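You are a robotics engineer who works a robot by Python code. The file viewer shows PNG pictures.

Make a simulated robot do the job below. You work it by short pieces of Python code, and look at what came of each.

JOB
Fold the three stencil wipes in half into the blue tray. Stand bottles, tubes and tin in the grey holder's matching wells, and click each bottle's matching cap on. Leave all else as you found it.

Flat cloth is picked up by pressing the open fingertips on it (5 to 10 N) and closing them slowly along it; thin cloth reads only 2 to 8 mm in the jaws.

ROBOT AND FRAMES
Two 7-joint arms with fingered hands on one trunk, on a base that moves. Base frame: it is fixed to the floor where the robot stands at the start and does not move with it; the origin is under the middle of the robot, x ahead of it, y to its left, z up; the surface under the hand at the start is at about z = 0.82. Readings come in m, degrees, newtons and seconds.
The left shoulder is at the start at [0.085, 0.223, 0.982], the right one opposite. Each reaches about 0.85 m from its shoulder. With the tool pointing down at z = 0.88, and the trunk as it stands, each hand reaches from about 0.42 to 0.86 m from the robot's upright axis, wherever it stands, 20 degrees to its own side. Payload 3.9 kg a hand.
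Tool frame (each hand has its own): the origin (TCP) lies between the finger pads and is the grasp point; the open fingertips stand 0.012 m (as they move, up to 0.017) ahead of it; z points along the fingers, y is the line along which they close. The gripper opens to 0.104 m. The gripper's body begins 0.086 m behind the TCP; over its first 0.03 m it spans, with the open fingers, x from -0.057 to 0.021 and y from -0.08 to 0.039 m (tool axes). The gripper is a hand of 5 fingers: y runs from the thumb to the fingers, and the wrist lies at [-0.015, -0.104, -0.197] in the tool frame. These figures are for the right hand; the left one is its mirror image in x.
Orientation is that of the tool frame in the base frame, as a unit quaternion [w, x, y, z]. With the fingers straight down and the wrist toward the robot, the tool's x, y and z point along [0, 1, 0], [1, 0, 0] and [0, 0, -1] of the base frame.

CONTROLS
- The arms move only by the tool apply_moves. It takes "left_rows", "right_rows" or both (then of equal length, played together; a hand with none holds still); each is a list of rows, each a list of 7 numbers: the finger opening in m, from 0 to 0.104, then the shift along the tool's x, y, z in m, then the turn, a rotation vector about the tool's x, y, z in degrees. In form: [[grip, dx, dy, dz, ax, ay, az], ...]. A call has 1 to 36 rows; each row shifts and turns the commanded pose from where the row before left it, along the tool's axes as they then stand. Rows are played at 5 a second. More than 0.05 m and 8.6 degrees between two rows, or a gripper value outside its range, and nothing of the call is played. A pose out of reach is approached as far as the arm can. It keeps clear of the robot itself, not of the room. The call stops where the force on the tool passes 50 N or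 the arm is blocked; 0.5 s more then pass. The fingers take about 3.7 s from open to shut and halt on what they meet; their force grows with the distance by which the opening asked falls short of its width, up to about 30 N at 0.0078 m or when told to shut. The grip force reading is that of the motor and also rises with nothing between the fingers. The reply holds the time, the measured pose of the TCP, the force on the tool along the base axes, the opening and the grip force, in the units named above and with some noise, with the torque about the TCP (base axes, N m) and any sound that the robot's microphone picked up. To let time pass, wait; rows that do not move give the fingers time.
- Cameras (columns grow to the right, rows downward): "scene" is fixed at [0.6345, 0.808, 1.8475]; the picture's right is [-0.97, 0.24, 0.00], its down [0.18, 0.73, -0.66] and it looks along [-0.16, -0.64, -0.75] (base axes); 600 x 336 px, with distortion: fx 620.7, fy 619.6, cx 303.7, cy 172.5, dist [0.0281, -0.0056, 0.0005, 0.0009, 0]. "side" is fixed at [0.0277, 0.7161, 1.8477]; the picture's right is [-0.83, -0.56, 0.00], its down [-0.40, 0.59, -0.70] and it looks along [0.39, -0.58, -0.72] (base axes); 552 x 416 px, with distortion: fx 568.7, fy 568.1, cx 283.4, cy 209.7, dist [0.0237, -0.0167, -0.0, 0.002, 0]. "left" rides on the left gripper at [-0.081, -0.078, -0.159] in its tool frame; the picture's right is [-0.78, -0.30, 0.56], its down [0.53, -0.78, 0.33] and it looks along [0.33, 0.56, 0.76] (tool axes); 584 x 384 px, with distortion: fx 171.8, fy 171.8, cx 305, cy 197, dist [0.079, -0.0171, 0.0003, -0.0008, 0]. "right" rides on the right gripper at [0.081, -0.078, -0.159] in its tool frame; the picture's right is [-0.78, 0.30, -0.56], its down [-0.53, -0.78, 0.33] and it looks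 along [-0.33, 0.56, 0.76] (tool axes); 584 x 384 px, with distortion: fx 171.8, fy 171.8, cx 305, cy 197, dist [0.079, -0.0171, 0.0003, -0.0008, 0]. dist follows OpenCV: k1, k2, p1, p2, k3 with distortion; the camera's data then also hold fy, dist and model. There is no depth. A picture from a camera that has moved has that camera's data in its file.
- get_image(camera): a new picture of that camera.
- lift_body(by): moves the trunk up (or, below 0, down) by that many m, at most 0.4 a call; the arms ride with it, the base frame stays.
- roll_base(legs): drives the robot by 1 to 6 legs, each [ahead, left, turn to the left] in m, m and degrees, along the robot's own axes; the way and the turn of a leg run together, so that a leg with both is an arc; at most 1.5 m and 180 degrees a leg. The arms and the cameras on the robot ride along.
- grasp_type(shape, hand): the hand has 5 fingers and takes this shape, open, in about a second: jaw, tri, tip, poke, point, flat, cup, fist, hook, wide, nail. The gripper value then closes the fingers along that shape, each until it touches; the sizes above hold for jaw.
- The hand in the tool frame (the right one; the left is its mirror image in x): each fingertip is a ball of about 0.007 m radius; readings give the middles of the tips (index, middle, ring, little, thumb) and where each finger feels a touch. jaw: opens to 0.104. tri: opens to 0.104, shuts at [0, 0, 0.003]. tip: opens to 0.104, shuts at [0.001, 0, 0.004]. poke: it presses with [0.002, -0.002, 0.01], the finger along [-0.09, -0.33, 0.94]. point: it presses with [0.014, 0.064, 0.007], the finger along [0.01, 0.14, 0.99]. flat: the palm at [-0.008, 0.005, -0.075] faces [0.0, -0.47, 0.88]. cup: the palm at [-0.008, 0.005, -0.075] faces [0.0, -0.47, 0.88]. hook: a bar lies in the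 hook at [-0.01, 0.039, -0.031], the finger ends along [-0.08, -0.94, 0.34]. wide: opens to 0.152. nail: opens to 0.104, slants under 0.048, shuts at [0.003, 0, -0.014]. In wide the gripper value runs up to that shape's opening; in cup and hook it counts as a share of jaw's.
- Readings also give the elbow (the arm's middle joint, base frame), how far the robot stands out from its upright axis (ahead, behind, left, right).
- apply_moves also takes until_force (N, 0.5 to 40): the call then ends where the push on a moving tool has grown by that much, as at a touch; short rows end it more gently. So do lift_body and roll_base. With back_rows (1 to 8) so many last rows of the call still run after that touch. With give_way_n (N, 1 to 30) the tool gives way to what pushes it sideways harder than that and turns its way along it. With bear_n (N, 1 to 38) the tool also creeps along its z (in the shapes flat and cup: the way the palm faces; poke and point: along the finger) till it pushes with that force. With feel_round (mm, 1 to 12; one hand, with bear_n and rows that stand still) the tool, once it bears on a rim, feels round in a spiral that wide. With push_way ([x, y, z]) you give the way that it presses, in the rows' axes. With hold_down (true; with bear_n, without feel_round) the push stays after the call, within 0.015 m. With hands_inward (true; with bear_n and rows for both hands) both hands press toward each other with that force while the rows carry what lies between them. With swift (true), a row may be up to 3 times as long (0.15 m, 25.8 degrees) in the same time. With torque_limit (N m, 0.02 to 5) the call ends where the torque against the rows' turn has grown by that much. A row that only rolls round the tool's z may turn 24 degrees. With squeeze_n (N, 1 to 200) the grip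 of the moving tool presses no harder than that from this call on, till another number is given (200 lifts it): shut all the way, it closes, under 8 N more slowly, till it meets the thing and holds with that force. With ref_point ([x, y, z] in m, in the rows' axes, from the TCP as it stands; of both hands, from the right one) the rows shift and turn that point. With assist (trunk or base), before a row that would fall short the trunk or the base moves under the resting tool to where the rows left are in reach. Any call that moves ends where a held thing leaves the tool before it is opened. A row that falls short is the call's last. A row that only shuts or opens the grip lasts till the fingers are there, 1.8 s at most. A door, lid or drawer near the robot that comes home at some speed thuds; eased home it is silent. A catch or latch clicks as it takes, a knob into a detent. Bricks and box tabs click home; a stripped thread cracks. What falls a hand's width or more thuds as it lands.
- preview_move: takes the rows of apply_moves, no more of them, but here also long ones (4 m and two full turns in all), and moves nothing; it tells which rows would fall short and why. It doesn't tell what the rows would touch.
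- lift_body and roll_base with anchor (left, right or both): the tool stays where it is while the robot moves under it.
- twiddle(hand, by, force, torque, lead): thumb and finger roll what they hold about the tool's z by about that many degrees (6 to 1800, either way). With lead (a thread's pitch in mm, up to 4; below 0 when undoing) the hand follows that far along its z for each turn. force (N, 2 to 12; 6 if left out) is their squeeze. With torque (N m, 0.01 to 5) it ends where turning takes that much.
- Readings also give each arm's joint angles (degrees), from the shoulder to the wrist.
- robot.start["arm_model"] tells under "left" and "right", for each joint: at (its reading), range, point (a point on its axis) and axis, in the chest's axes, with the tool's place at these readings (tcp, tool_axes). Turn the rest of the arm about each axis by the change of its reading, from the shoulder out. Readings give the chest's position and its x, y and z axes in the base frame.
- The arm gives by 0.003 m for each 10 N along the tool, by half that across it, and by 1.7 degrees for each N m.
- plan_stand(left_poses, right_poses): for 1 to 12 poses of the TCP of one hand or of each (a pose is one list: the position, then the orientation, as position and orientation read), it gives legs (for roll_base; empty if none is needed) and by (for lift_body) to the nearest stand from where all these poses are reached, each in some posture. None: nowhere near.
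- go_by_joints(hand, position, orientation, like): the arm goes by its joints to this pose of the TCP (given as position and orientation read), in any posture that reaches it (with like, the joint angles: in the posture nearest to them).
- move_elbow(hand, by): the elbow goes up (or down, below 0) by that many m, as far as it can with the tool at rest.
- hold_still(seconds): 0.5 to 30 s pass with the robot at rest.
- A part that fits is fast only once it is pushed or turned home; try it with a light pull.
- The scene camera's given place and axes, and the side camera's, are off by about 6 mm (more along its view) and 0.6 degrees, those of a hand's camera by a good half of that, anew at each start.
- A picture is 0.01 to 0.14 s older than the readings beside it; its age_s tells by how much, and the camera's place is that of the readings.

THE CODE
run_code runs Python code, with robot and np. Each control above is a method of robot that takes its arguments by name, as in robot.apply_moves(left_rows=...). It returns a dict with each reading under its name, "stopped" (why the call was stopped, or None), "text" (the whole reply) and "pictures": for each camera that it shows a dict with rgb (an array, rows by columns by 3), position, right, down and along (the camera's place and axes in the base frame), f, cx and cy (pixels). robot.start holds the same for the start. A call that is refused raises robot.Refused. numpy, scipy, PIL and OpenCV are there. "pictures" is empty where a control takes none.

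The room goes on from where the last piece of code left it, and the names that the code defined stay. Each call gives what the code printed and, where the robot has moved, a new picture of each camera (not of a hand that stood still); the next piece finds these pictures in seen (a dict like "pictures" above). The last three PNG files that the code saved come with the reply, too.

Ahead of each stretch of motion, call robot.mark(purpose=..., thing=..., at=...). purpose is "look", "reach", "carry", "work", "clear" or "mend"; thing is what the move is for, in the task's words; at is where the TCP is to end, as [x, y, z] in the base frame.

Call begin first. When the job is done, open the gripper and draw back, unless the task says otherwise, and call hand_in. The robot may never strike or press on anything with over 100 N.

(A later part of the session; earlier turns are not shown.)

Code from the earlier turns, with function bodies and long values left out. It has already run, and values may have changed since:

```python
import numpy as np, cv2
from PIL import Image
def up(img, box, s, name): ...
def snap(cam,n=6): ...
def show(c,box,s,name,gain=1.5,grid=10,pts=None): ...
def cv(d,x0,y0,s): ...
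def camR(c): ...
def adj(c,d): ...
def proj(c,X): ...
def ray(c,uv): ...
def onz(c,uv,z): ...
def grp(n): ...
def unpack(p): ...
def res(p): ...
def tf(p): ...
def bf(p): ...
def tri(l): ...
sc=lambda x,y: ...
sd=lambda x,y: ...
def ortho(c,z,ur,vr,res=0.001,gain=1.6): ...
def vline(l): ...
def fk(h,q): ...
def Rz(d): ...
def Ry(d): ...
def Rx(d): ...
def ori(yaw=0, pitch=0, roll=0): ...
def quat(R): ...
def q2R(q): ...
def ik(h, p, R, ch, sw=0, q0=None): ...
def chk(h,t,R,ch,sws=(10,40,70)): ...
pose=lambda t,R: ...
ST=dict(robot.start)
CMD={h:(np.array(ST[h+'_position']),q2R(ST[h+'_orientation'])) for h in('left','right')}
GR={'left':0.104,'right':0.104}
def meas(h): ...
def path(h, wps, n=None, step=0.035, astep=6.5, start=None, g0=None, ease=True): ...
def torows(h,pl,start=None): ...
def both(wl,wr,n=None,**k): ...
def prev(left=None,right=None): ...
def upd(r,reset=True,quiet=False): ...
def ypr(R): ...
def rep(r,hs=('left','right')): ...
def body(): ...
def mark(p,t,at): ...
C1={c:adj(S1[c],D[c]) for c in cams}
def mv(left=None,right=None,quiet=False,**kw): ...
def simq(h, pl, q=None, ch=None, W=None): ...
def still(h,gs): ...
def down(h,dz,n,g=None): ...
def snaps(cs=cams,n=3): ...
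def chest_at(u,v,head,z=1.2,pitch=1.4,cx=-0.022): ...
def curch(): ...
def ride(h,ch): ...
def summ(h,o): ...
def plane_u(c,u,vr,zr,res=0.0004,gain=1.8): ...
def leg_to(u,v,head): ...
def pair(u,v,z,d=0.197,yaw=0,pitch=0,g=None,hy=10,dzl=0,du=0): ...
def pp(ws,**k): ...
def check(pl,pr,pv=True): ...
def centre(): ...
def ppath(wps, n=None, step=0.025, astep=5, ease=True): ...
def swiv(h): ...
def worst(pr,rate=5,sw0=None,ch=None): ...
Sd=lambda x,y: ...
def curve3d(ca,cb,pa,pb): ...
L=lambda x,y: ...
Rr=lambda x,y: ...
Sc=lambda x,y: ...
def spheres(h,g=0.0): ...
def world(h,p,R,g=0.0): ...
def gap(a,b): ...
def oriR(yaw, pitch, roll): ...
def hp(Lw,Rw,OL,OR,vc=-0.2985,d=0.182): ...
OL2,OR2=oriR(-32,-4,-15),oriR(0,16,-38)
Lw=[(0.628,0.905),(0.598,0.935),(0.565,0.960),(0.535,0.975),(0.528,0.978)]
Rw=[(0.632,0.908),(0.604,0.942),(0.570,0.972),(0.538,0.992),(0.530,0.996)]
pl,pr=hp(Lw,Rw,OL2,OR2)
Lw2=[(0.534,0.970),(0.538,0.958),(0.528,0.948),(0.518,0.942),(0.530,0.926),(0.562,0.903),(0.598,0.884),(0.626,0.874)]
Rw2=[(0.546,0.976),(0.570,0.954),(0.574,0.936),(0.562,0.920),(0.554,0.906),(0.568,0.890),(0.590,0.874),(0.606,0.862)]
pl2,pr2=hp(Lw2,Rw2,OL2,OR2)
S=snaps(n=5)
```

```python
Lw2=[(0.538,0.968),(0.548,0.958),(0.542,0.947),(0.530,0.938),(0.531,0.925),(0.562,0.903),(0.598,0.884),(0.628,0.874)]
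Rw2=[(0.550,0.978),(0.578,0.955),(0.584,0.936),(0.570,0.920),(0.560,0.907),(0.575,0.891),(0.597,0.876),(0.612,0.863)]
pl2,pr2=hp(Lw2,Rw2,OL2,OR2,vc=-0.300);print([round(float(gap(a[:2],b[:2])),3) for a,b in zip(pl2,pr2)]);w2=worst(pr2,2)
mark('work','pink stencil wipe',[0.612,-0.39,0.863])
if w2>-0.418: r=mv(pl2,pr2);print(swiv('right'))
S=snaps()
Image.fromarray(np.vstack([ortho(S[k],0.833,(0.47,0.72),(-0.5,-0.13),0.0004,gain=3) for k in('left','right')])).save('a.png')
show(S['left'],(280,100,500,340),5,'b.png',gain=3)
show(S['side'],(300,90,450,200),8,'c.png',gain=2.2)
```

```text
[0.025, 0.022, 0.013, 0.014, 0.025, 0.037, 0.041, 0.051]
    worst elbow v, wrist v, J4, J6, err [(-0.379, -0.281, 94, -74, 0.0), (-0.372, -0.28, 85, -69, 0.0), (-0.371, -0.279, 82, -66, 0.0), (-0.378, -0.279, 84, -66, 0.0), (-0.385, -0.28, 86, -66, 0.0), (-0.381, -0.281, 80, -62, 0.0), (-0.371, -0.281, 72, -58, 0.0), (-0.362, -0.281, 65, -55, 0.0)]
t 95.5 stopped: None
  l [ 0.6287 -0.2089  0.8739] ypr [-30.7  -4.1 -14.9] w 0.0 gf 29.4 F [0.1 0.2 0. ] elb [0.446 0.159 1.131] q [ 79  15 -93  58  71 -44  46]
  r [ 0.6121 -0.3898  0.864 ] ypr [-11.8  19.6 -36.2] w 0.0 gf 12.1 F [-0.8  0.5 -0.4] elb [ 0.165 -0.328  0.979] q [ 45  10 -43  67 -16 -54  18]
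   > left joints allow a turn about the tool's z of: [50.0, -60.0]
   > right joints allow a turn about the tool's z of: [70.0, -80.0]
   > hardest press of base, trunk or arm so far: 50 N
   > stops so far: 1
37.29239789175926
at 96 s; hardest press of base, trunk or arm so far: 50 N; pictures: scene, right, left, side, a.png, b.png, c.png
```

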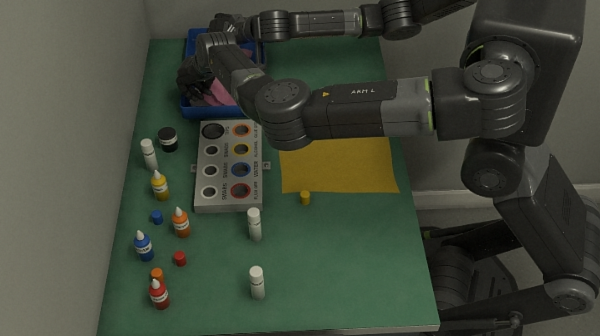

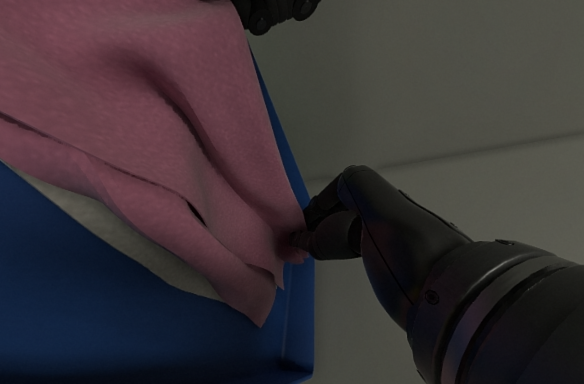

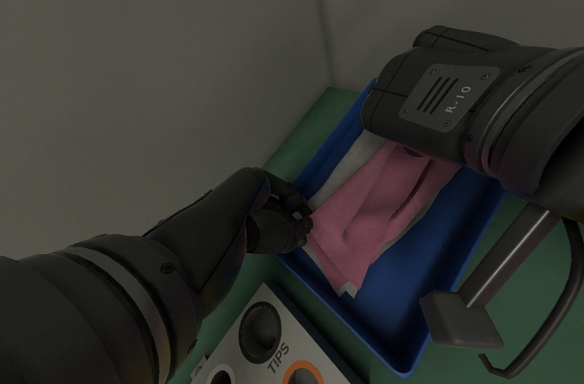

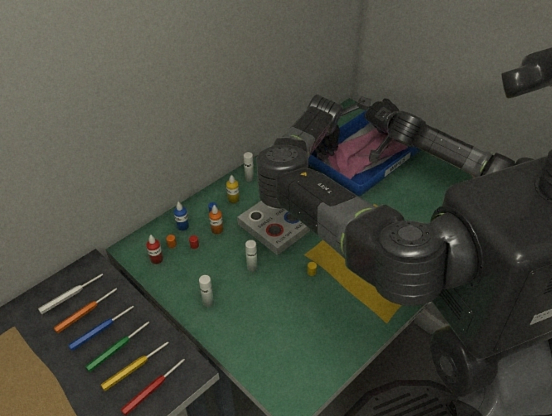

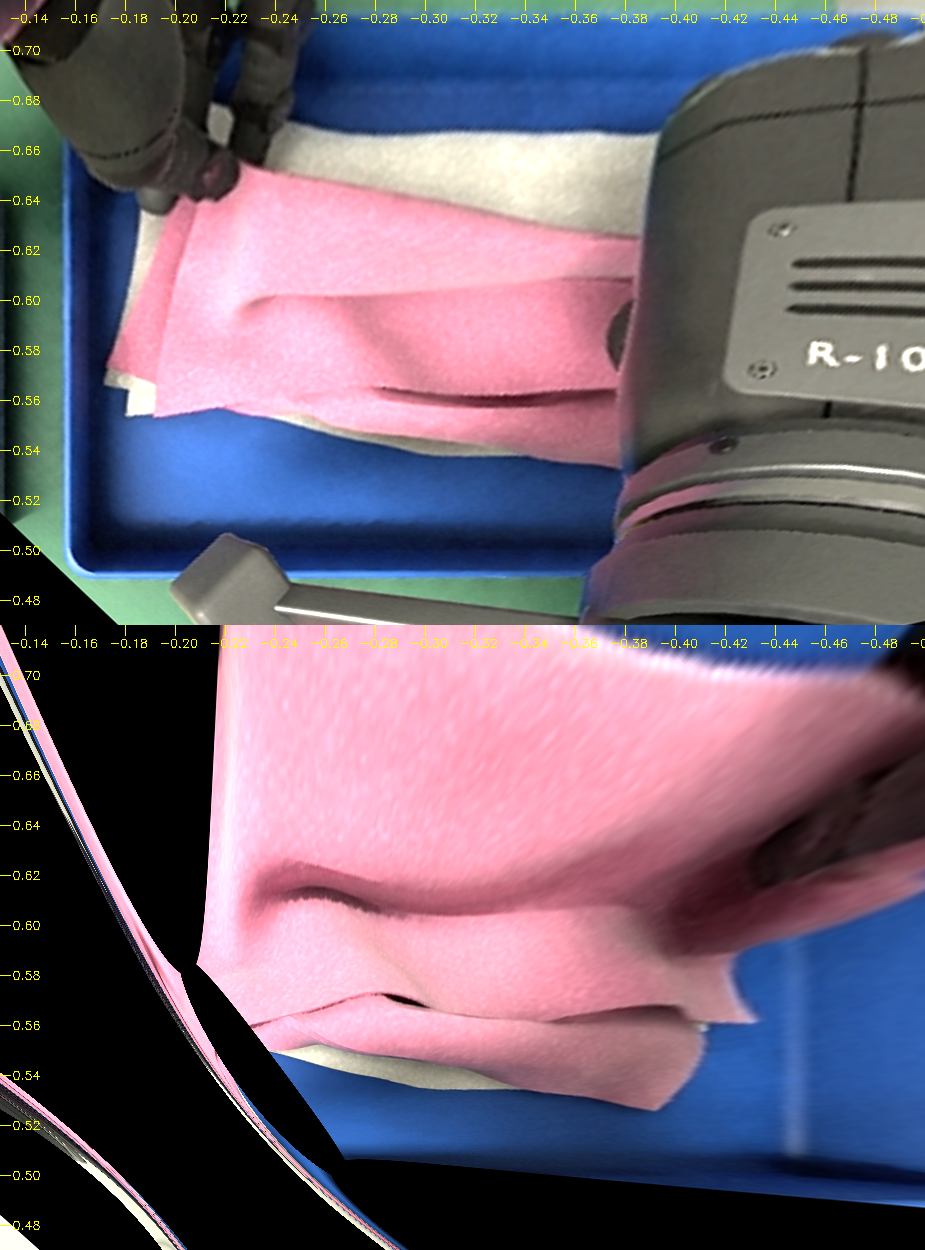

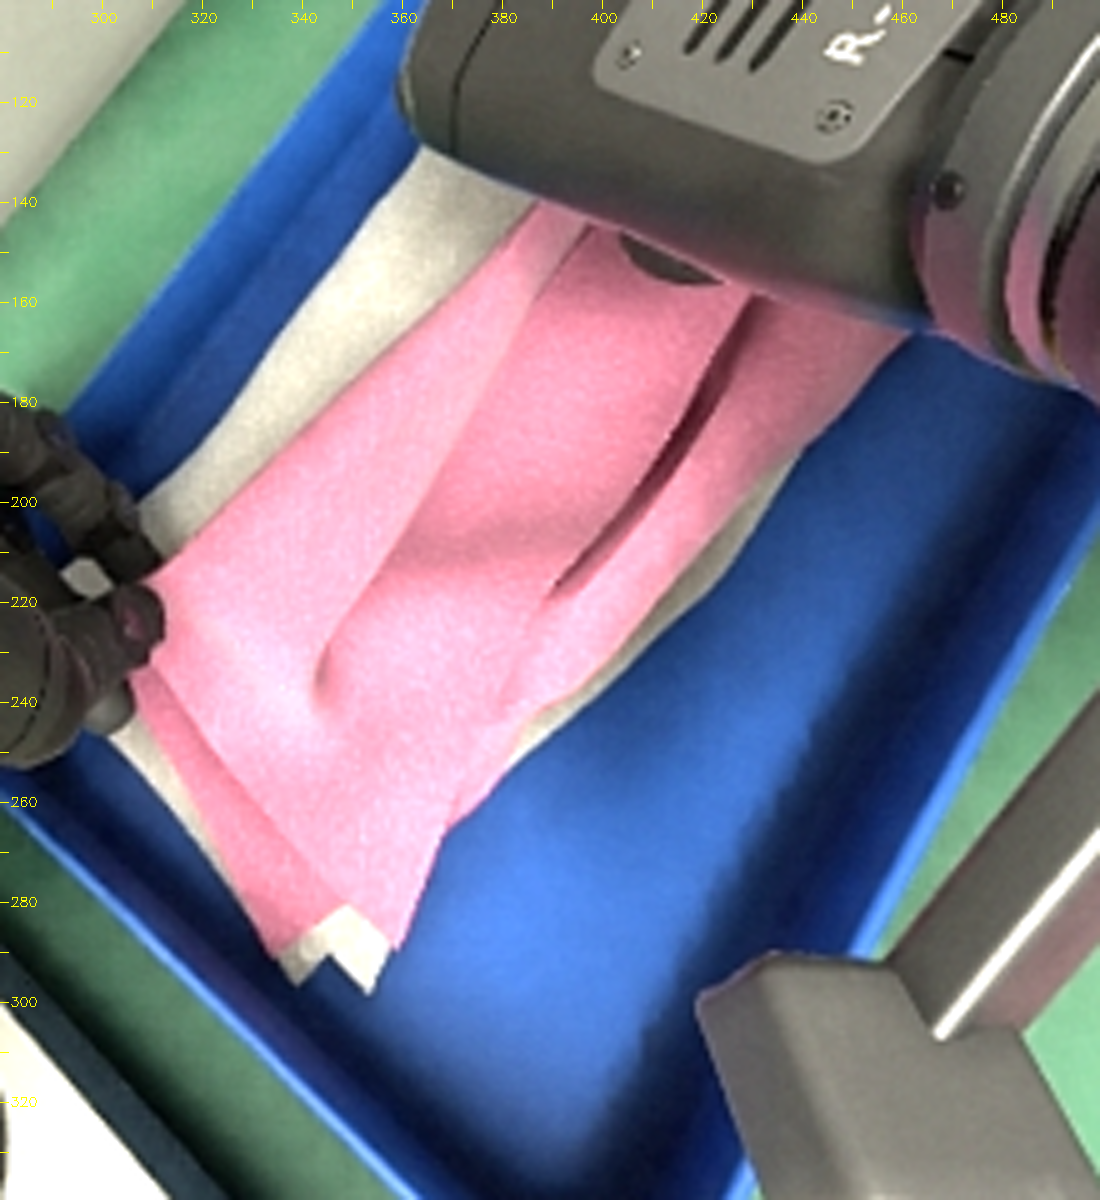

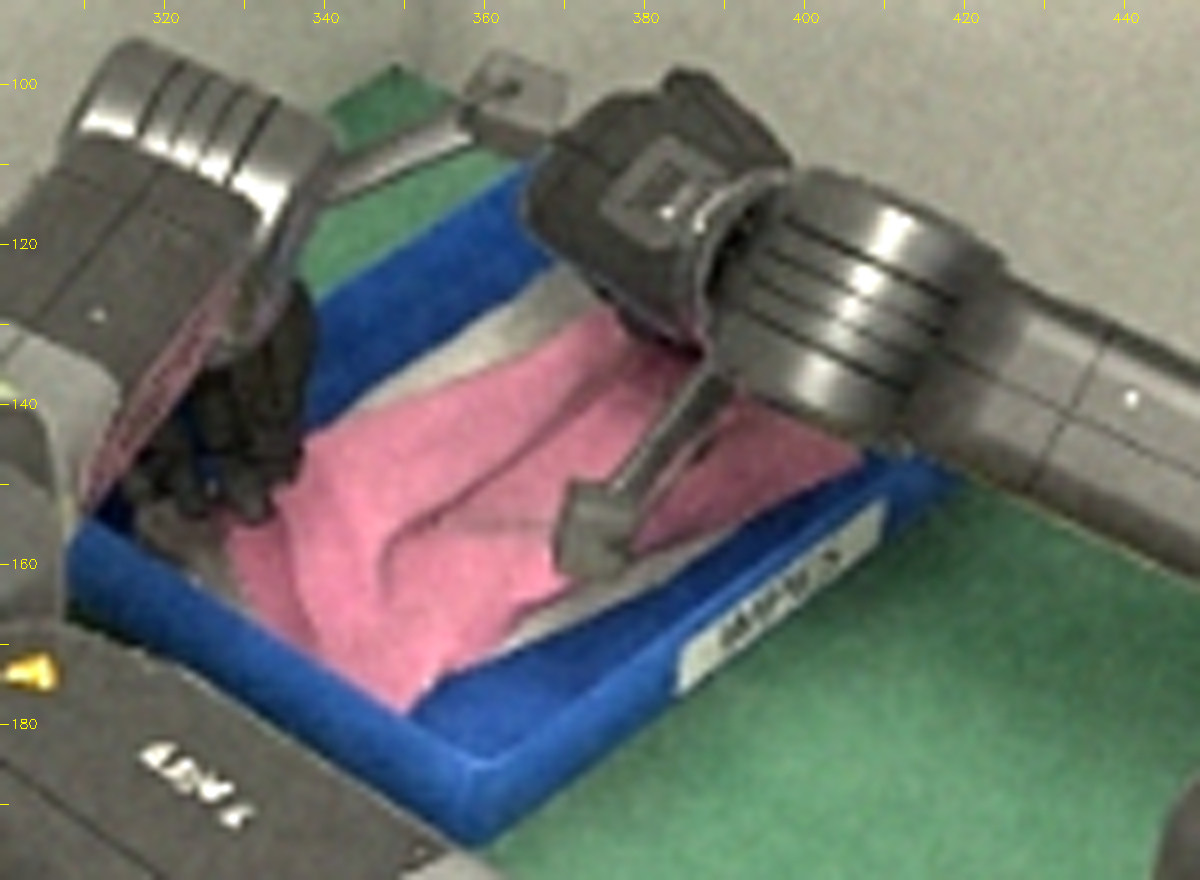

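```python
mark('clear','pink stencil wipe',[0.62,-0.38,0.92])
r=mv(still('left',[0.04]),still('right',[0.04]),quiet=True)
pl,pr=both([([0.645,-0.205,0.895],None,0.045),([0.635,-0.195,0.925],oriR(-25,0,-8),0.05)],[([0.635,-0.388,0.885],None,0.045),([0.630,-0.385,0.925],oriR(0,6,-18),0.05)],n=4,ease=False)
check(pl,pr,False);print([round(float(gap(a,b)),3) for a,b in zip(pl,pr)]);w=worst(pr,2)
if w>-0.418: r=mv(pl,pr);print(swiv('right'))
S=snaps()
Image.fromarray(np.vstack([ortho(S[k],0.833,(0.47,0.72),(-0.5,-0.13),0.0004,gain=3) for k in('left','right')])).save('a.png')
show(S['right'],(0,40,360,384),3.5,'b.png',gain=3)
show(S['side'],(300,90,450,200),8,'c.png',gain=2.2)
```

```text
left err 0.000 margin [ 85  38  51  53  89  62 109] elbow v 0.154..0.168 z>1.14 end [ 85  17 -96  68  59 -53  63] [0.45 0.17 1.17]
    right err 0.000 margin [112  30 105  57 148  52 156] elbow v -0.340..-0.321 z>1.00 end [ 58   8 -34  59  16 -63  -1] [ 0.21 -0.34  1.04]
    cams 0.065  sep 0.183..0.190  rows 4
[0.042, 0.037, 0.037, 0.019]
    worst elbow v, wrist v, J4, J6, err [(-0.326, -0.281, 61, -53, 0.0), (-0.341, -0.299, 62, -57, 0.0), (-0.353, -0.319, 61, -59, 0.0), (-0.363, -0.338, 59, -61, 0.0)]
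t 98.7 stopped: None
  l [ 0.6364 -0.195   0.925 ] ypr [-24.8  -0.3  -8.1] w 0.0492 gf 0.0 F [-0.2 -0.1 -0.4] elb [0.454 0.17  1.167] q [ 85  18 -95  68  59 -54  63]
  r [ 0.6305 -0.3845  0.9256] ypr [ -2.1   6.3 -17.9] w 0.0492 gf 0.0 F [-0.9  0.5 -0.4] elb [ 0.209 -0.339  1.036] q [ 58   8 -33  60  15 -64  -1]
   > left joints allow a turn about the tool's z of: [70.0, -70.0]
   > right joints allow a turn about the tool's z of: [80.0, -50.0]
   > hardest press of base, trunk or arm so far: 50 N
   > stops so far: 1
32.098183757580244
at 99 s; hardest press of base, trunk or arm so far: 50 N; pictures: scene, right, left, side, a.png, b.png, c.png
```

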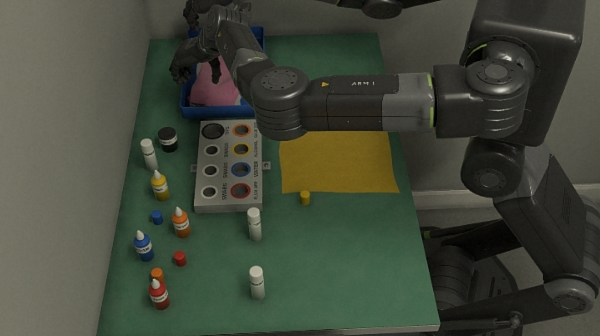

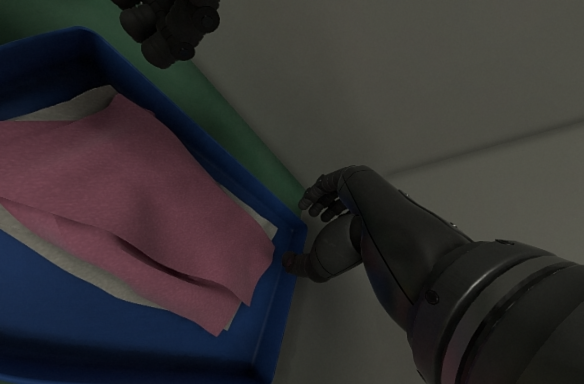

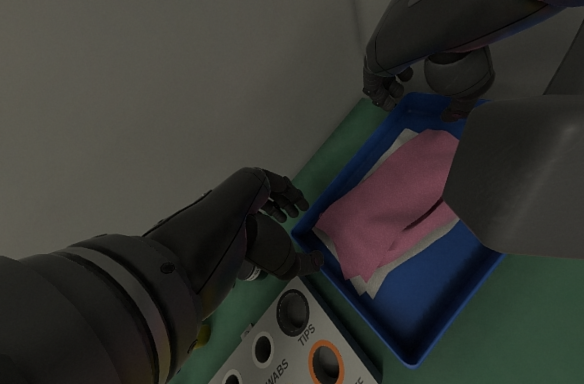

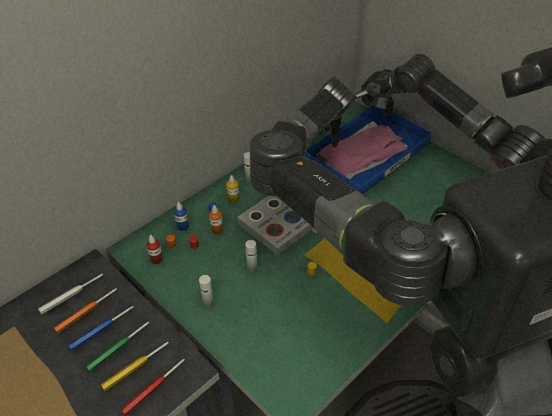

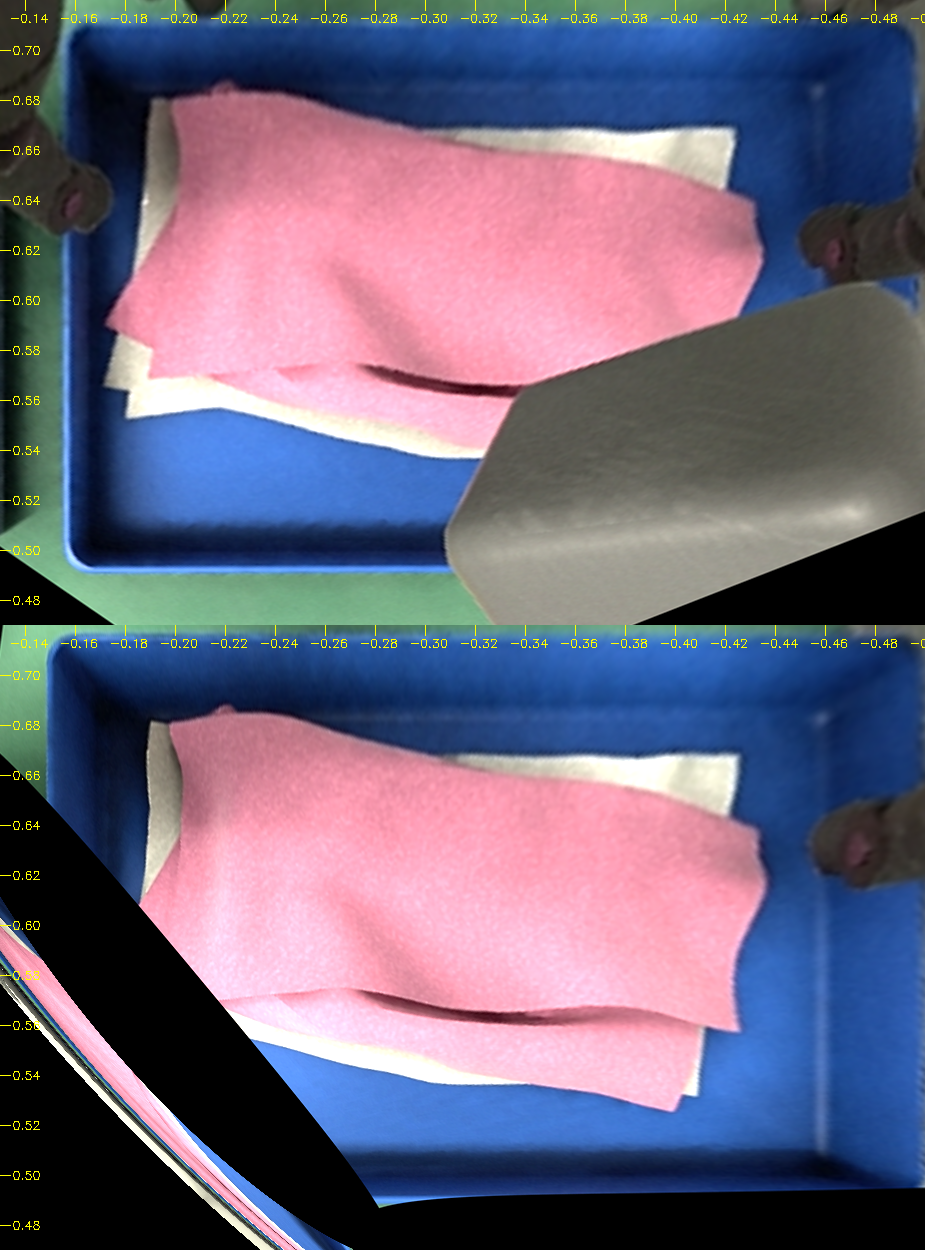

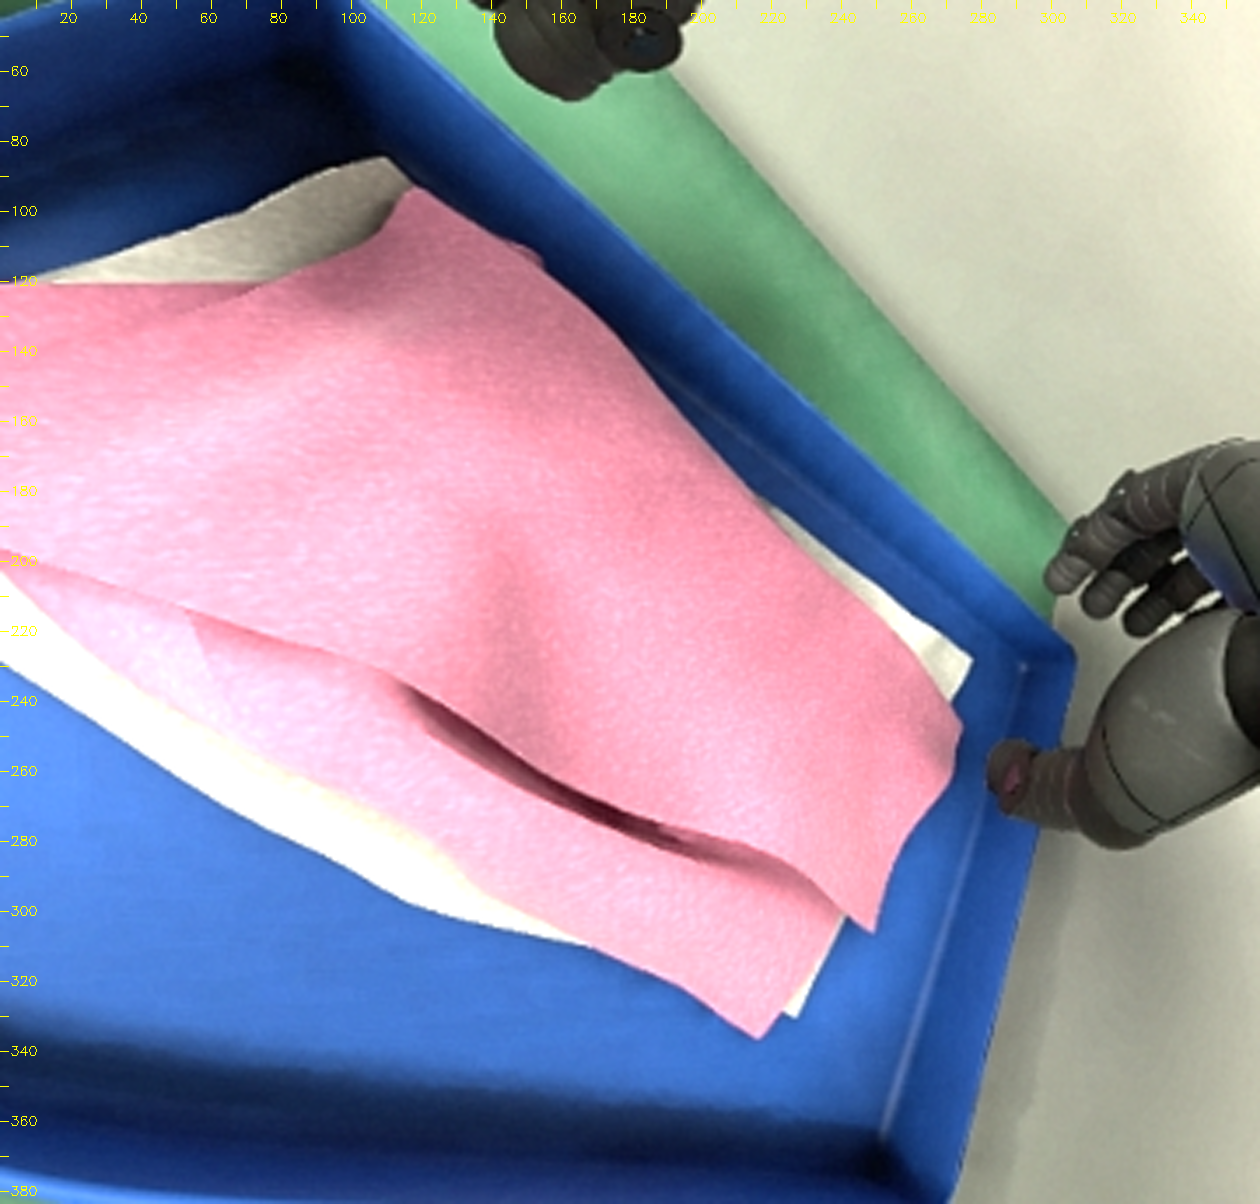

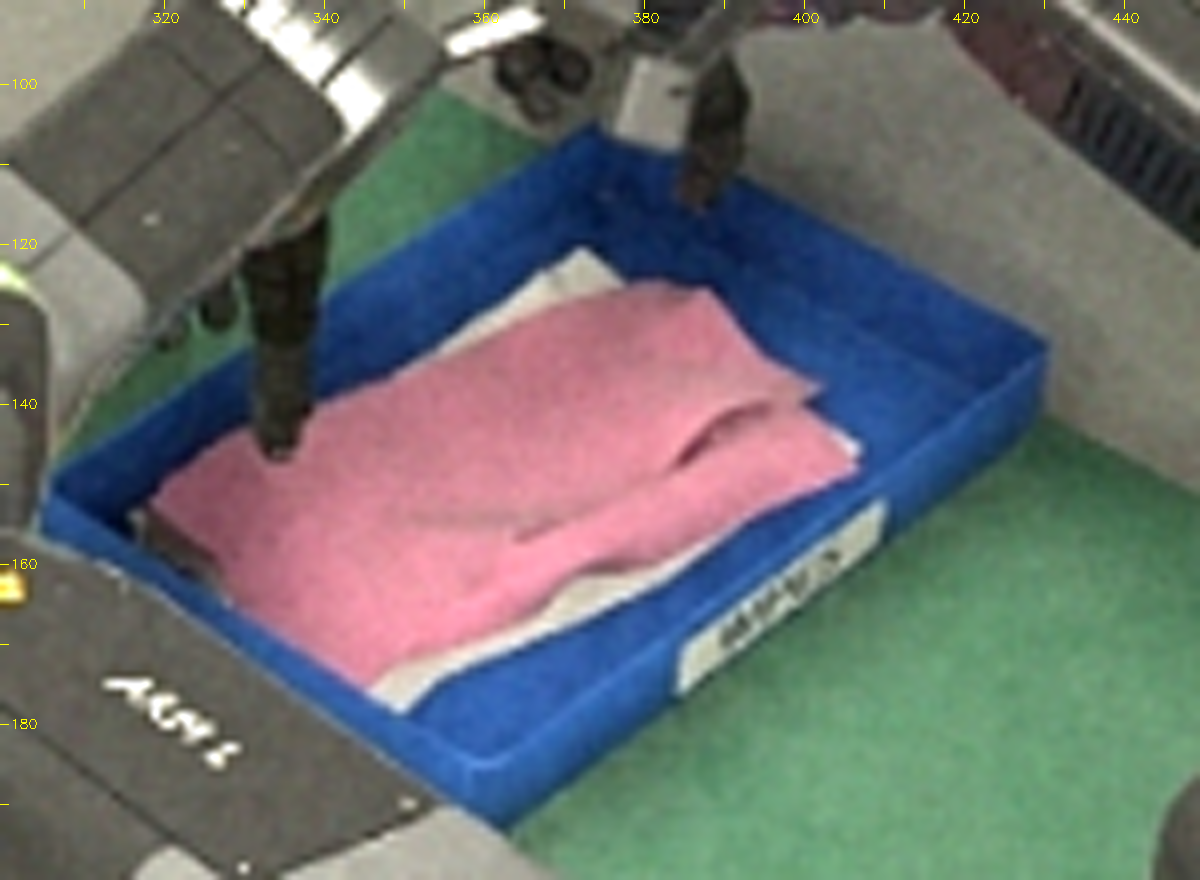

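```python
Rr=lambda x,y:(S['right'],(x/3.5-.5,40+y/3.5-.5));Sd=lambda x,y:(S['side'],(300+x/8-.5,90+y/8-.5))
for n,l in dict(top=[Rr(875,933),Sd(822,385)],bot=[Rr(760,1039),Sd(858,466)],side=[Rr(953,772),Sd(710,289)],fold=[Rr(963,728),Sd(660,281)],foldL=[Rr(413,186),Sd(148,497)],wfold=[Rr(972,660),Sd(582,247)]).items():
    p=tri(l);print(n,tf(p),[np.round(proj(c,p)-uv,1).tolist() for c,uv in l])
for stand in[(-0.20,0.25,-15),(-0.18,0.20,-10),(-0.15,0.12,-10)]:
    ch=chest_at(*stand);print(stand,leg_to(*stand),tf(ride('right',ch)[0]),tf(ride('left',ch)[0]))
    summ('right',simq('right',path('right',[([0.329,-0.143,0.84],ori(8)),([0.329,-0.143,1.0],)],start=ride('right',ch)),None,ch))
    summ('left',simq('left',path('left',[([0.336,0.053,0.84],ori(-12)),([0.336,0.053,1.0],)],start=ride('left',ch)),None,ch))
Image.fromarray(ortho(S['scene'],0.821,(0.18,0.48),(-0.2,0.13),0.0004)).save('a.png')
Image.fromarray(ortho(C1['right'],0.821,(0.18,0.48),(-0.2,0.13),0.0004)).save('b.png')
```

```text
top [ 0.5585 -0.4281  0.8285] [[-0.8, -0.8], [0.4, -0.3]]
bot [ 0.5253 -0.4049  0.8238] [[-0.4, -0.5], [0.2, -0.1]]
side [ 0.6188 -0.4377  0.8318] [[0.2, 0.4], [-0.2, 0.1]]
fold [ 0.6449 -0.446   0.8172] [[-0.1, -0.2], [0.1, -0.0]]
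foldL [ 0.6741 -0.1998  0.8418] [[0.0, -0.0], [0.0, 0.0]]
wfold [ 0.6689 -0.4272  0.8299] [[-0.0, 0.3], [-0.1, -0.1]]
(-0.2, 0.25, -15) [-0.29688203692051557, 0.14960280392030484, 7.049063301993556] [ 0.4411 -0.0722  0.922 ] [0.4227 0.117  0.922 ]
    right err 0.000 margin [108  34 115  61 121  28 160] elbow v -0.167..-0.091 z>0.98 end [ 56  26 -21  79  43 -87  -5] [-0.03 -0.17  1.04]
    left err 0.000 margin [ 77  26  45  66 108  37  87] elbow v 0.375..0.443 z>1.12 end [ 93   6 -93  76  56 -78  78] [0.19 0.39 1.21]
(-0.18, 0.2, -10) [-0.25733959597702616, 0.11999260323553985, 12.049063301993556] [ 0.4867 -0.0651  0.922 ] [0.452  0.1218 0.922 ]
    right err 0.000 margin [ 98  35 115  49 122  23 167] elbow v -0.217..-0.124 z>0.96 end [ 48  30 -18  95  42 -92   5] [-0.01 -0.22  1.02]
    left err 0.000 margin [ 77  29  45  58 108  36  86] elbow v 0.377..0.433 z>1.12 end [ 93   9 -93  86  56 -79  79] [0.2  0.39 1.21]
(-0.15, 0.12, -10) [-0.2063274288509536, 0.051255993374337054, 12.049063301993556] [ 0.5167 -0.1451  0.922 ] [0.482  0.0418 0.922 ]
    right err 0.000 margin [ 94  34 114  37 129  15 158] elbow v -0.261..-0.200 z>0.93 end [  45   23  -21  107   35 -100   14] [ 0.02 -0.26  0.99]
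    left err 0.000 margin [ 76  42  44  39 109  33  81] elbow v 0.370..0.392 z>1.12 end [ 94  23 -93 105  55 -82  84] [0.23 0.39 1.21]
at 99 s; hardest press of base, trunk or arm so far: 50 N; pictures: a.png, b.png
```

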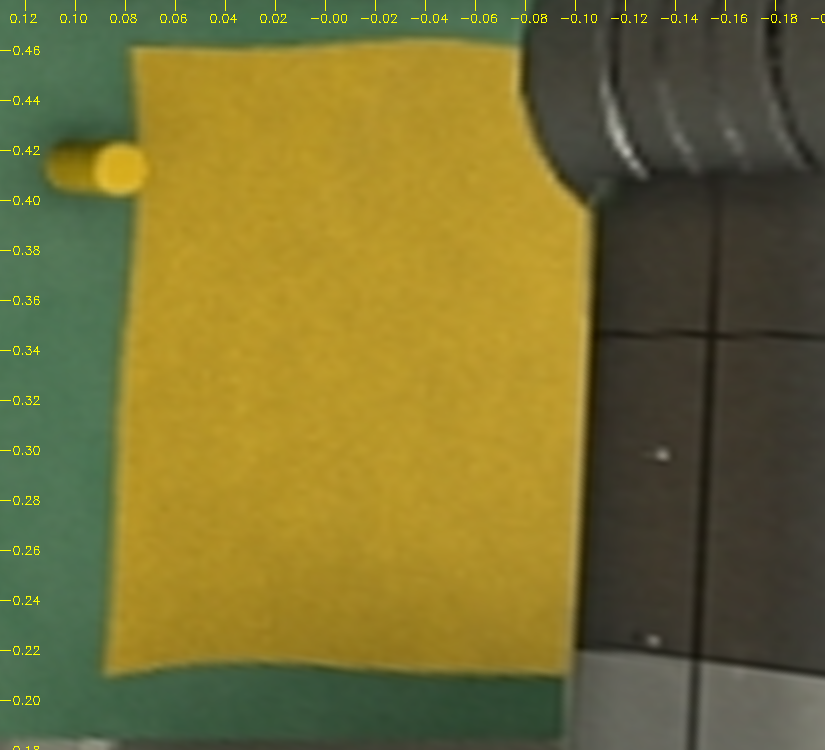

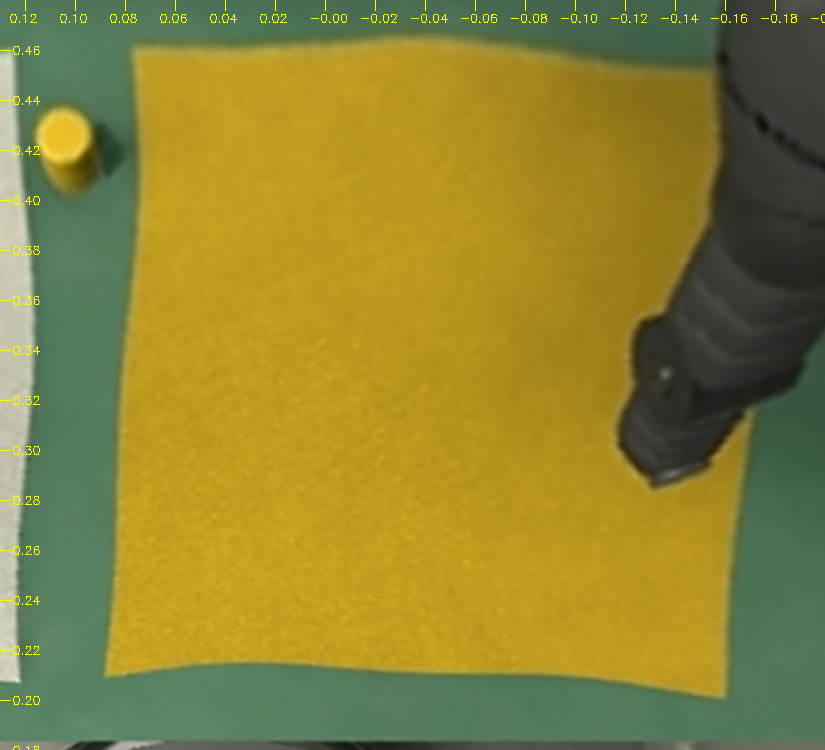

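```python
S=snaps()
for k in ['scene','side']:
    h,w=S[k]['rgb'].shape[:2]
    show(S[k],(0,0,w,h),2,k+'.png',gain=1.3,grid=20)
o=ortho(S['scene'],0.82,(0.15,0.82),(-0.52,0.45),0.001,1.4);Image.fromarray(o).save('o.png')
body()
for h in ['left','right']: print(h,tf(CMD[h][0]),ypr(CMD[h][1]),GR[h],np.round(ST[h+'_joint angles']))
print(list(ST.keys()))
```

```text
base [0.0338 0.014 ] head -21.837337636186753 chest [0.0128 0.0217 1.2028] pitch 1.386693237186816 [-0.317, 0.074] [0.76, 0.36, 0.37, 0.34]
left [ 0.635 -0.195  0.925] [-25.   0.  -8.] 0.05 [ 85.  18. -95.  68.  59. -54.  63.]
right [ 0.63  -0.385  0.925] [ -1.9   6.3 -17.9] 0.05 [ 58.   8. -33.  60.  15. -64.  -1.]
['stopped', 'text', 'time_s', 'left_position', 'left_orientation', 'left_wrist_force', 'left_moment', 'left_gripper_width', 'left_gripper_force', 'left_shape', 'left_fingertips', 'left_joint angles', 'left_elbow', 'right_position', 'right_orientation', 'right_wrist_force', 'right_moment', 'right_gripper_width', 'right_gripper_force', 'right_shape', 'right_fingertips', 'right_joint angles', 'right_elbow', 'trunk travel left (down, up)', 'robot x, y, heading', 'stands out', 'chest position', 'chest axes', 'pictures', 'arm_model', "left joints allow a turn about the tool's z of", "right joints allow a turn about the tool's z of", 'left_mean force', 'right_mean force', 'stopped in row 4 (left hand)', 'left_touch', 'the right forearm leant on something, up to 51 N', 'hardest press of base, trunk or arm so far', 'stops so far', 'stopped in row 8 (right hand)', 'right hand out of reach, approached as far as the arm can', 'right_touch', 'stopped in row 1 (right hand)', 'stopped in row 2 (right hand)']
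at 99 s; hardest press of base, trunk or arm so far: 50 N; pictures: scene.png, side.png, o.png
```

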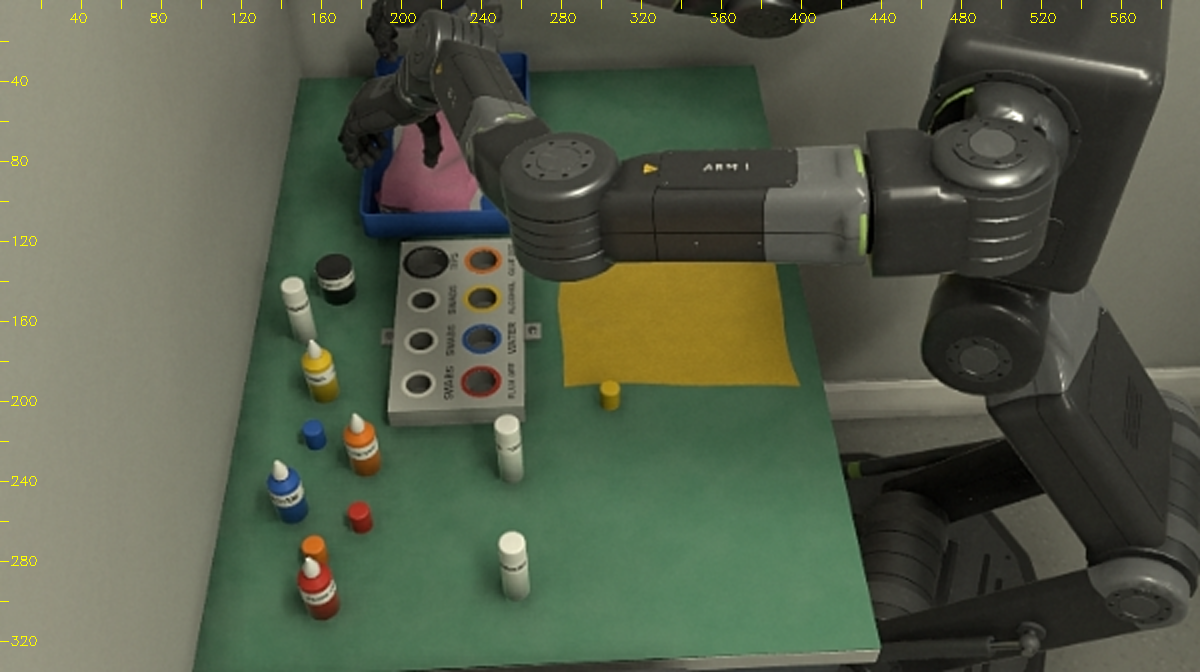

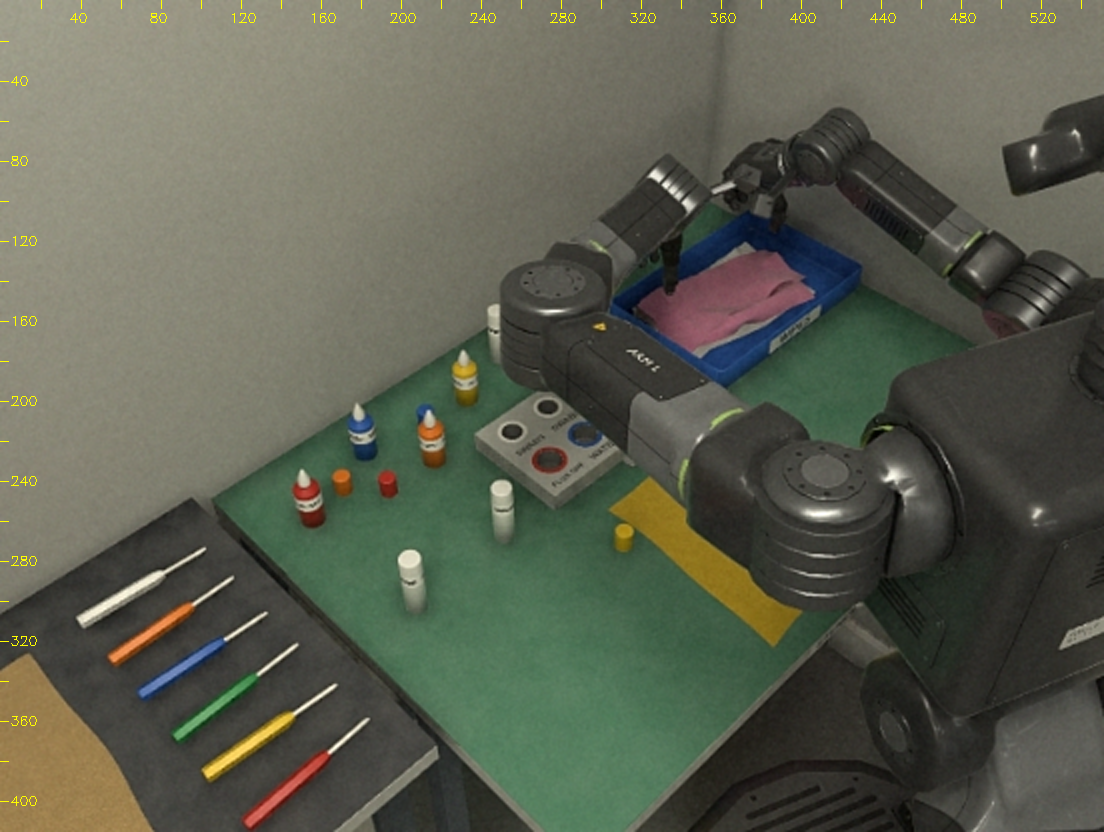

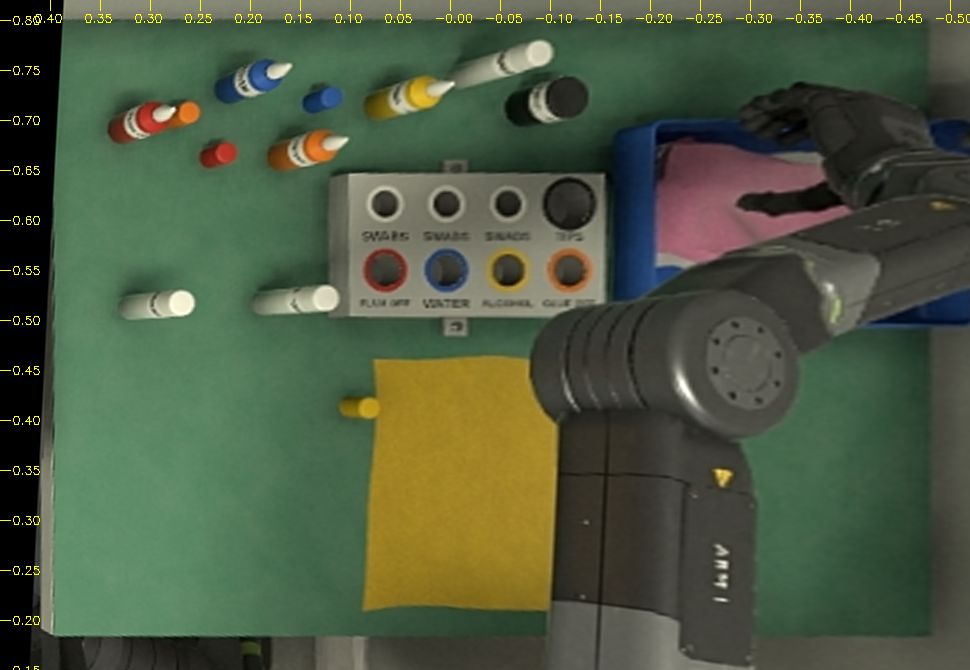

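```python
def trial(stand,tray=(0.035,0.015,-22),zl=0.99,back=0.02,pit=8):
    ch=chest_at(*stand);print('STAND',stand)
    sl=ride('left',ch);sr=ride('right',ch)
    print('  arrive',tf(sl[0]).round(3),ypr(sl[1]),tf(sr[0]).round(3),ypr(sr[1]))
    pl=path('left',[((0.337,0.053,0.839),ori(-12,0,0),0.048)],n=6,start=sl);pr=path('right',[((0.328,-0.143,0.839),ori(8,0,0),0.048)],n=6,start=sr)
    ol=simq('left',pl,ch=ch);or_=simq('right',pr,ch=ch);summ('left',ol);summ('right',or_)
    pl2=path('left',[((0.337-back,0.051,zl),ori(-20,pit,-5),0)],n=6,start=pl[-1][:2]);pr2=path('right',[((0.335-back,-0.141,zl),ori(0,pit,-12),0)],n=6,start=pr[-1][:2])
    ol2=simq('left',pl2,q=ol[-1][0],ch=ch);or2=simq('right',pr2,q=or_[-1][0],ch=ch);summ('left',ol2);summ('right',or2)
    c2=chest_at(*tray)
    rd=lambda P,R:(c2[0]+c2[1]@ch[1].T@(P-ch[0]),c2[1]@ch[1].T@R)
    a=rd(*pl2[-1][:2]);b=rd(*pr2[-1][:2]);print('  at tray',tf(a[0]).round(3),ypr(a[1]),tf(b[0]).round(3),ypr(b[1]),'gap',gap(a,b))
    pl3=path('left',[((0.535,-0.209,0.945),None,0),((0.635,-0.209,0.875),ori(-25,0,-8),0)],n=8,start=a);pr3=path('right',[((0.535,-0.40,0.945),None,0),((0.635,-0.40,0.875),ori(-2,6,-18),0)],n=8,start=b)
    summ('left',simq('left',pl3,q=ol2[-1][0],ch=c2));summ('right',simq('right',pr3,q=or2[-1][0],ch=c2))
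for st in [(-0.17,0.275,-22),(-0.20,0.275,-22),(-0.20,0.25,-18)]:
    trial(st,back=0.333-(st[0]+0.48))
```

```text
STAND (-0.17, 0.275, -22)
  arrive [0.432 0.067 0.922] [-24.9  -0.   -8. ] [ 0.427 -0.123  0.922] [ -1.9   6.3 -17.9]
    left err 0.000 margin [ 86  31  45  68 108  43  79] elbow v 0.379..0.427 z>1.12 end [  79    8 -102   76   42  -72   93] [0.23 0.38 1.12]
    right err 0.000 margin [111  33 115  59 122  48 155] elbow v -0.118..-0.083 z>0.99 end [ 45  20 -24  68  42 -67 -17] [-0.07 -0.12  0.99]
    left err 0.000 margin [ 78  32  45  46 120  37  78] elbow v 0.386..0.422 z>1.13 end [ 92  16 -96  98  44 -78  93] [0.25 0.42 1.2 ]
    right err 0.000 margin [110  44 122  50 124  33 158] elbow v -0.142..-0.122 z>0.98 end [ 48  24 -25  94  29 -82   0] [-0.07 -0.14  1.  ]
  at tray [ 0.519 -0.209  0.99 ] [-20.   8.  -5.] [ 0.517 -0.401  0.99 ] [  0.   8. -12.] gap 0.006996593577396251
    left err 0.000 margin [ 80  36  48  47 107  39  78] elbow v 0.147..0.165 z>1.14 end [ 81  13 -98  62  57 -48  64] [0.45 0.15 1.14]
    right err 0.000 margin [111  31 114  49 136  35 169] elbow v -0.398..-0.333 z>0.99 end [ 57   8 -33  51  15 -55  -3] [ 0.21 -0.33  1.03]
STAND (-0.2, 0.275, -22)
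  arrive [0.402 0.067 0.922] [-24.9  -0.   -8. ] [ 0.397 -0.123  0.922] [ -1.9   6.3 -17.9]
    left err 0.000 margin [ 86  30  45  67 108  47  84] elbow v 0.377..0.426 z>1.13 end [  79    7 -102   70   44  -68   88] [0.2  0.38 1.13]
    right err 0.000 margin [113  32 115  55 123  50 152] elbow v -0.107..-0.082 z>1.00 end [ 50  16 -25  57  41 -65 -20] [-0.07 -0.11  1.  ]
    left err 0.000 margin [ 78  32  45  46 120  37  79] elbow v 0.384..0.422 z>1.13 end [ 92  16 -96  98  44 -78  93] [0.22 0.42 1.2 ]
    right err 0.000 margin [113  40 122  50 124  33 155] elbow v -0.141..-0.113 z>1.00 end [ 48  24 -24  94  29 -82   0] [-0.1  -0.14  1.  ]
  at tray [ 0.519 -0.209  0.99 ] [-20.   8.  -5.] [ 0.517 -0.401  0.99 ] [  0.   8. -12.] gap 0.006996593577396258
    left err 0.000 margin [ 80  36  48  47 107  39  78] elbow v 0.147..0.165 z>1.14 end [ 81  13 -98  62  57 -48  64] [0.45 0.15 1.14]
    right err 0.000 margin [111  31 114  49 136  35 169] elbow v -0.398..-0.333 z>0.99 end [ 57   8 -33  51  15 -55  -3] [ 0.21 -0.33  1.03]
STAND (-0.2, 0.25, -18)
  arrive [0.415 0.085 0.922] [-20.9  -0.   -8. ] [ 0.423 -0.105  0.922] [  2.1   6.3 -17.9]
    left err 0.000 margin [ 86  30  45  68 108  48  85] elbow v 0.376..0.430 z>1.13 end [  79    7 -102   71   44  -67   87] [0.19 0.38 1.13]
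    right err 0.000 margin [111  33 115  59 125  48 158] elbow v -0.136..-0.096 z>0.99 end [ 45  20 -24  67  39 -67 -14] [-0.07 -0.14  0.99]
    left err 0.000 margin [ 78  31  45  45 120  39  81] elbow v 0.384..0.424 z>1.13 end [ 92  16 -96  99  44 -76  91] [0.21 0.42 1.2 ]
    right err 0.000 margin [109  44 123  43 126  30 161] elbow v -0.167..-0.140 z>0.98 end [ 44  27 -23 101  27 -85   4] [-0.09 -0.17  1.  ]
  at tray [ 0.504 -0.217  0.99 ] [-24.   8.  -5.] [ 0.489 -0.409  0.99 ] [ -4.   8. -12.] gap 0.0069965935773962235
    left err 0.000 margin [ 80  36  48  46 107  41  81] elbow v 0.147..0.173 z>1.14 end [ 81  13 -98  62  57 -48  64] [0.45 0.15 1.14]
    right err 0.000 margin [110  31 113  46 138  32 168] elbow v -0.403..-0.334 z>0.99 end [ 57   8 -34  51  16 -55  -3] [ 0.21 -0.33  1.03]
at 99 s; hardest press of base, trunk or arm so far: 50 N; pictures: none, as the robot has not moved
```

```python
trial((-0.20,0.29,-22),tray=(0.04,0.03,-22),back=0.058)
mark('reach','yellow stencil wipe',(0.333,-0.045,0.832))
lg=leg_to(-0.20,0.29,-22);print(lg)
r=robot.roll_base(legs=[lg]);upd(r);body()
S=snaps()
o=ortho(S['scene'],0.82,(0.15,0.55),(-0.25,0.2),0.0006,1.4);Image.fromarray(o).save('o.png')
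```

```text
STAND (-0.2, 0.29, -22)
  arrive [0.402 0.082 0.922] [-24.9  -0.   -8. ] [ 0.397 -0.108  0.922] [ -1.9   6.3 -17.9]
    left err 0.000 margin [ 86  27  45  64 108  48  85] elbow v 0.376..0.439 z>1.12 end [  79    4 -102   66   45  -67   87] [0.2  0.38 1.12]
    right err 0.000 margin [113  33 115  53 121  51 149] elbow v -0.096..-0.067 z>1.01 end [ 51  16 -24  55  43 -64 -23] [-0.07 -0.1   1.01]
    left err 0.000 margin [ 78  29  46  49 119  37  79] elbow v 0.384..0.421 z>1.13 end [ 92  13 -96  95  45 -78  93] [0.22 0.42 1.2 ]
    right err 0.000 margin [113  41 123  50 123  34 153] elbow v -0.133..-0.102 z>1.00 end [ 47  26 -23  94  30 -81  -2] [-0.11 -0.13  1.  ]
  at tray [ 0.519 -0.209  0.99 ] [-20.   8.  -5.] [ 0.517 -0.401  0.99 ] [  0.   8. -12.] gap 0.006996593577396258
    left err 0.000 margin [ 80  33  48  50 107  38  78] elbow v 0.147..0.165 z>1.14 end [ 81  10 -98  60  57 -49  64] [0.45 0.15 1.14]
    right err 0.000 margin [111  32 115  50 134  36 167] elbow v -0.389..-0.325 z>0.99 end [ 56   9 -32  52  17 -55  -5] [ 0.21 -0.32  1.03]
[-0.3202688654798074, 0.16819776129990527, 0.0490633019935558]
t 101.8 stopped: None
  l [0.3989 0.0799 0.9247] ypr [-25.5   0.1  -8.2] w 0.0492 gf 0.1 F [-0.3  0.  -0.1] elb [0.219 0.447 1.166] q [ 85  18 -95  69  59 -53  63]
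  r [ 0.392  -0.1097  0.9246] ypr [ -2.5   6.1 -17.8] w 0.0492 gf 0.0 F [-0.7 -0.  -0.1] elb [-0.029 -0.06   1.037] q [ 58   8 -33  60  15 -64  -1]
   > hardest press of base, trunk or arm so far: 50 N
   > stops so far: 1
base [-0.2028  0.293 ] head -22.53733763618675 chest [-0.2227  0.3018  1.2029] pitch 1.3924245005588696 [-0.317, 0.074] [0.77, 0.36, 0.37, 0.34]
at 102 s; hardest press of base, trunk or arm so far: 50 N; pictures: scene, right, left, side, o.png
```

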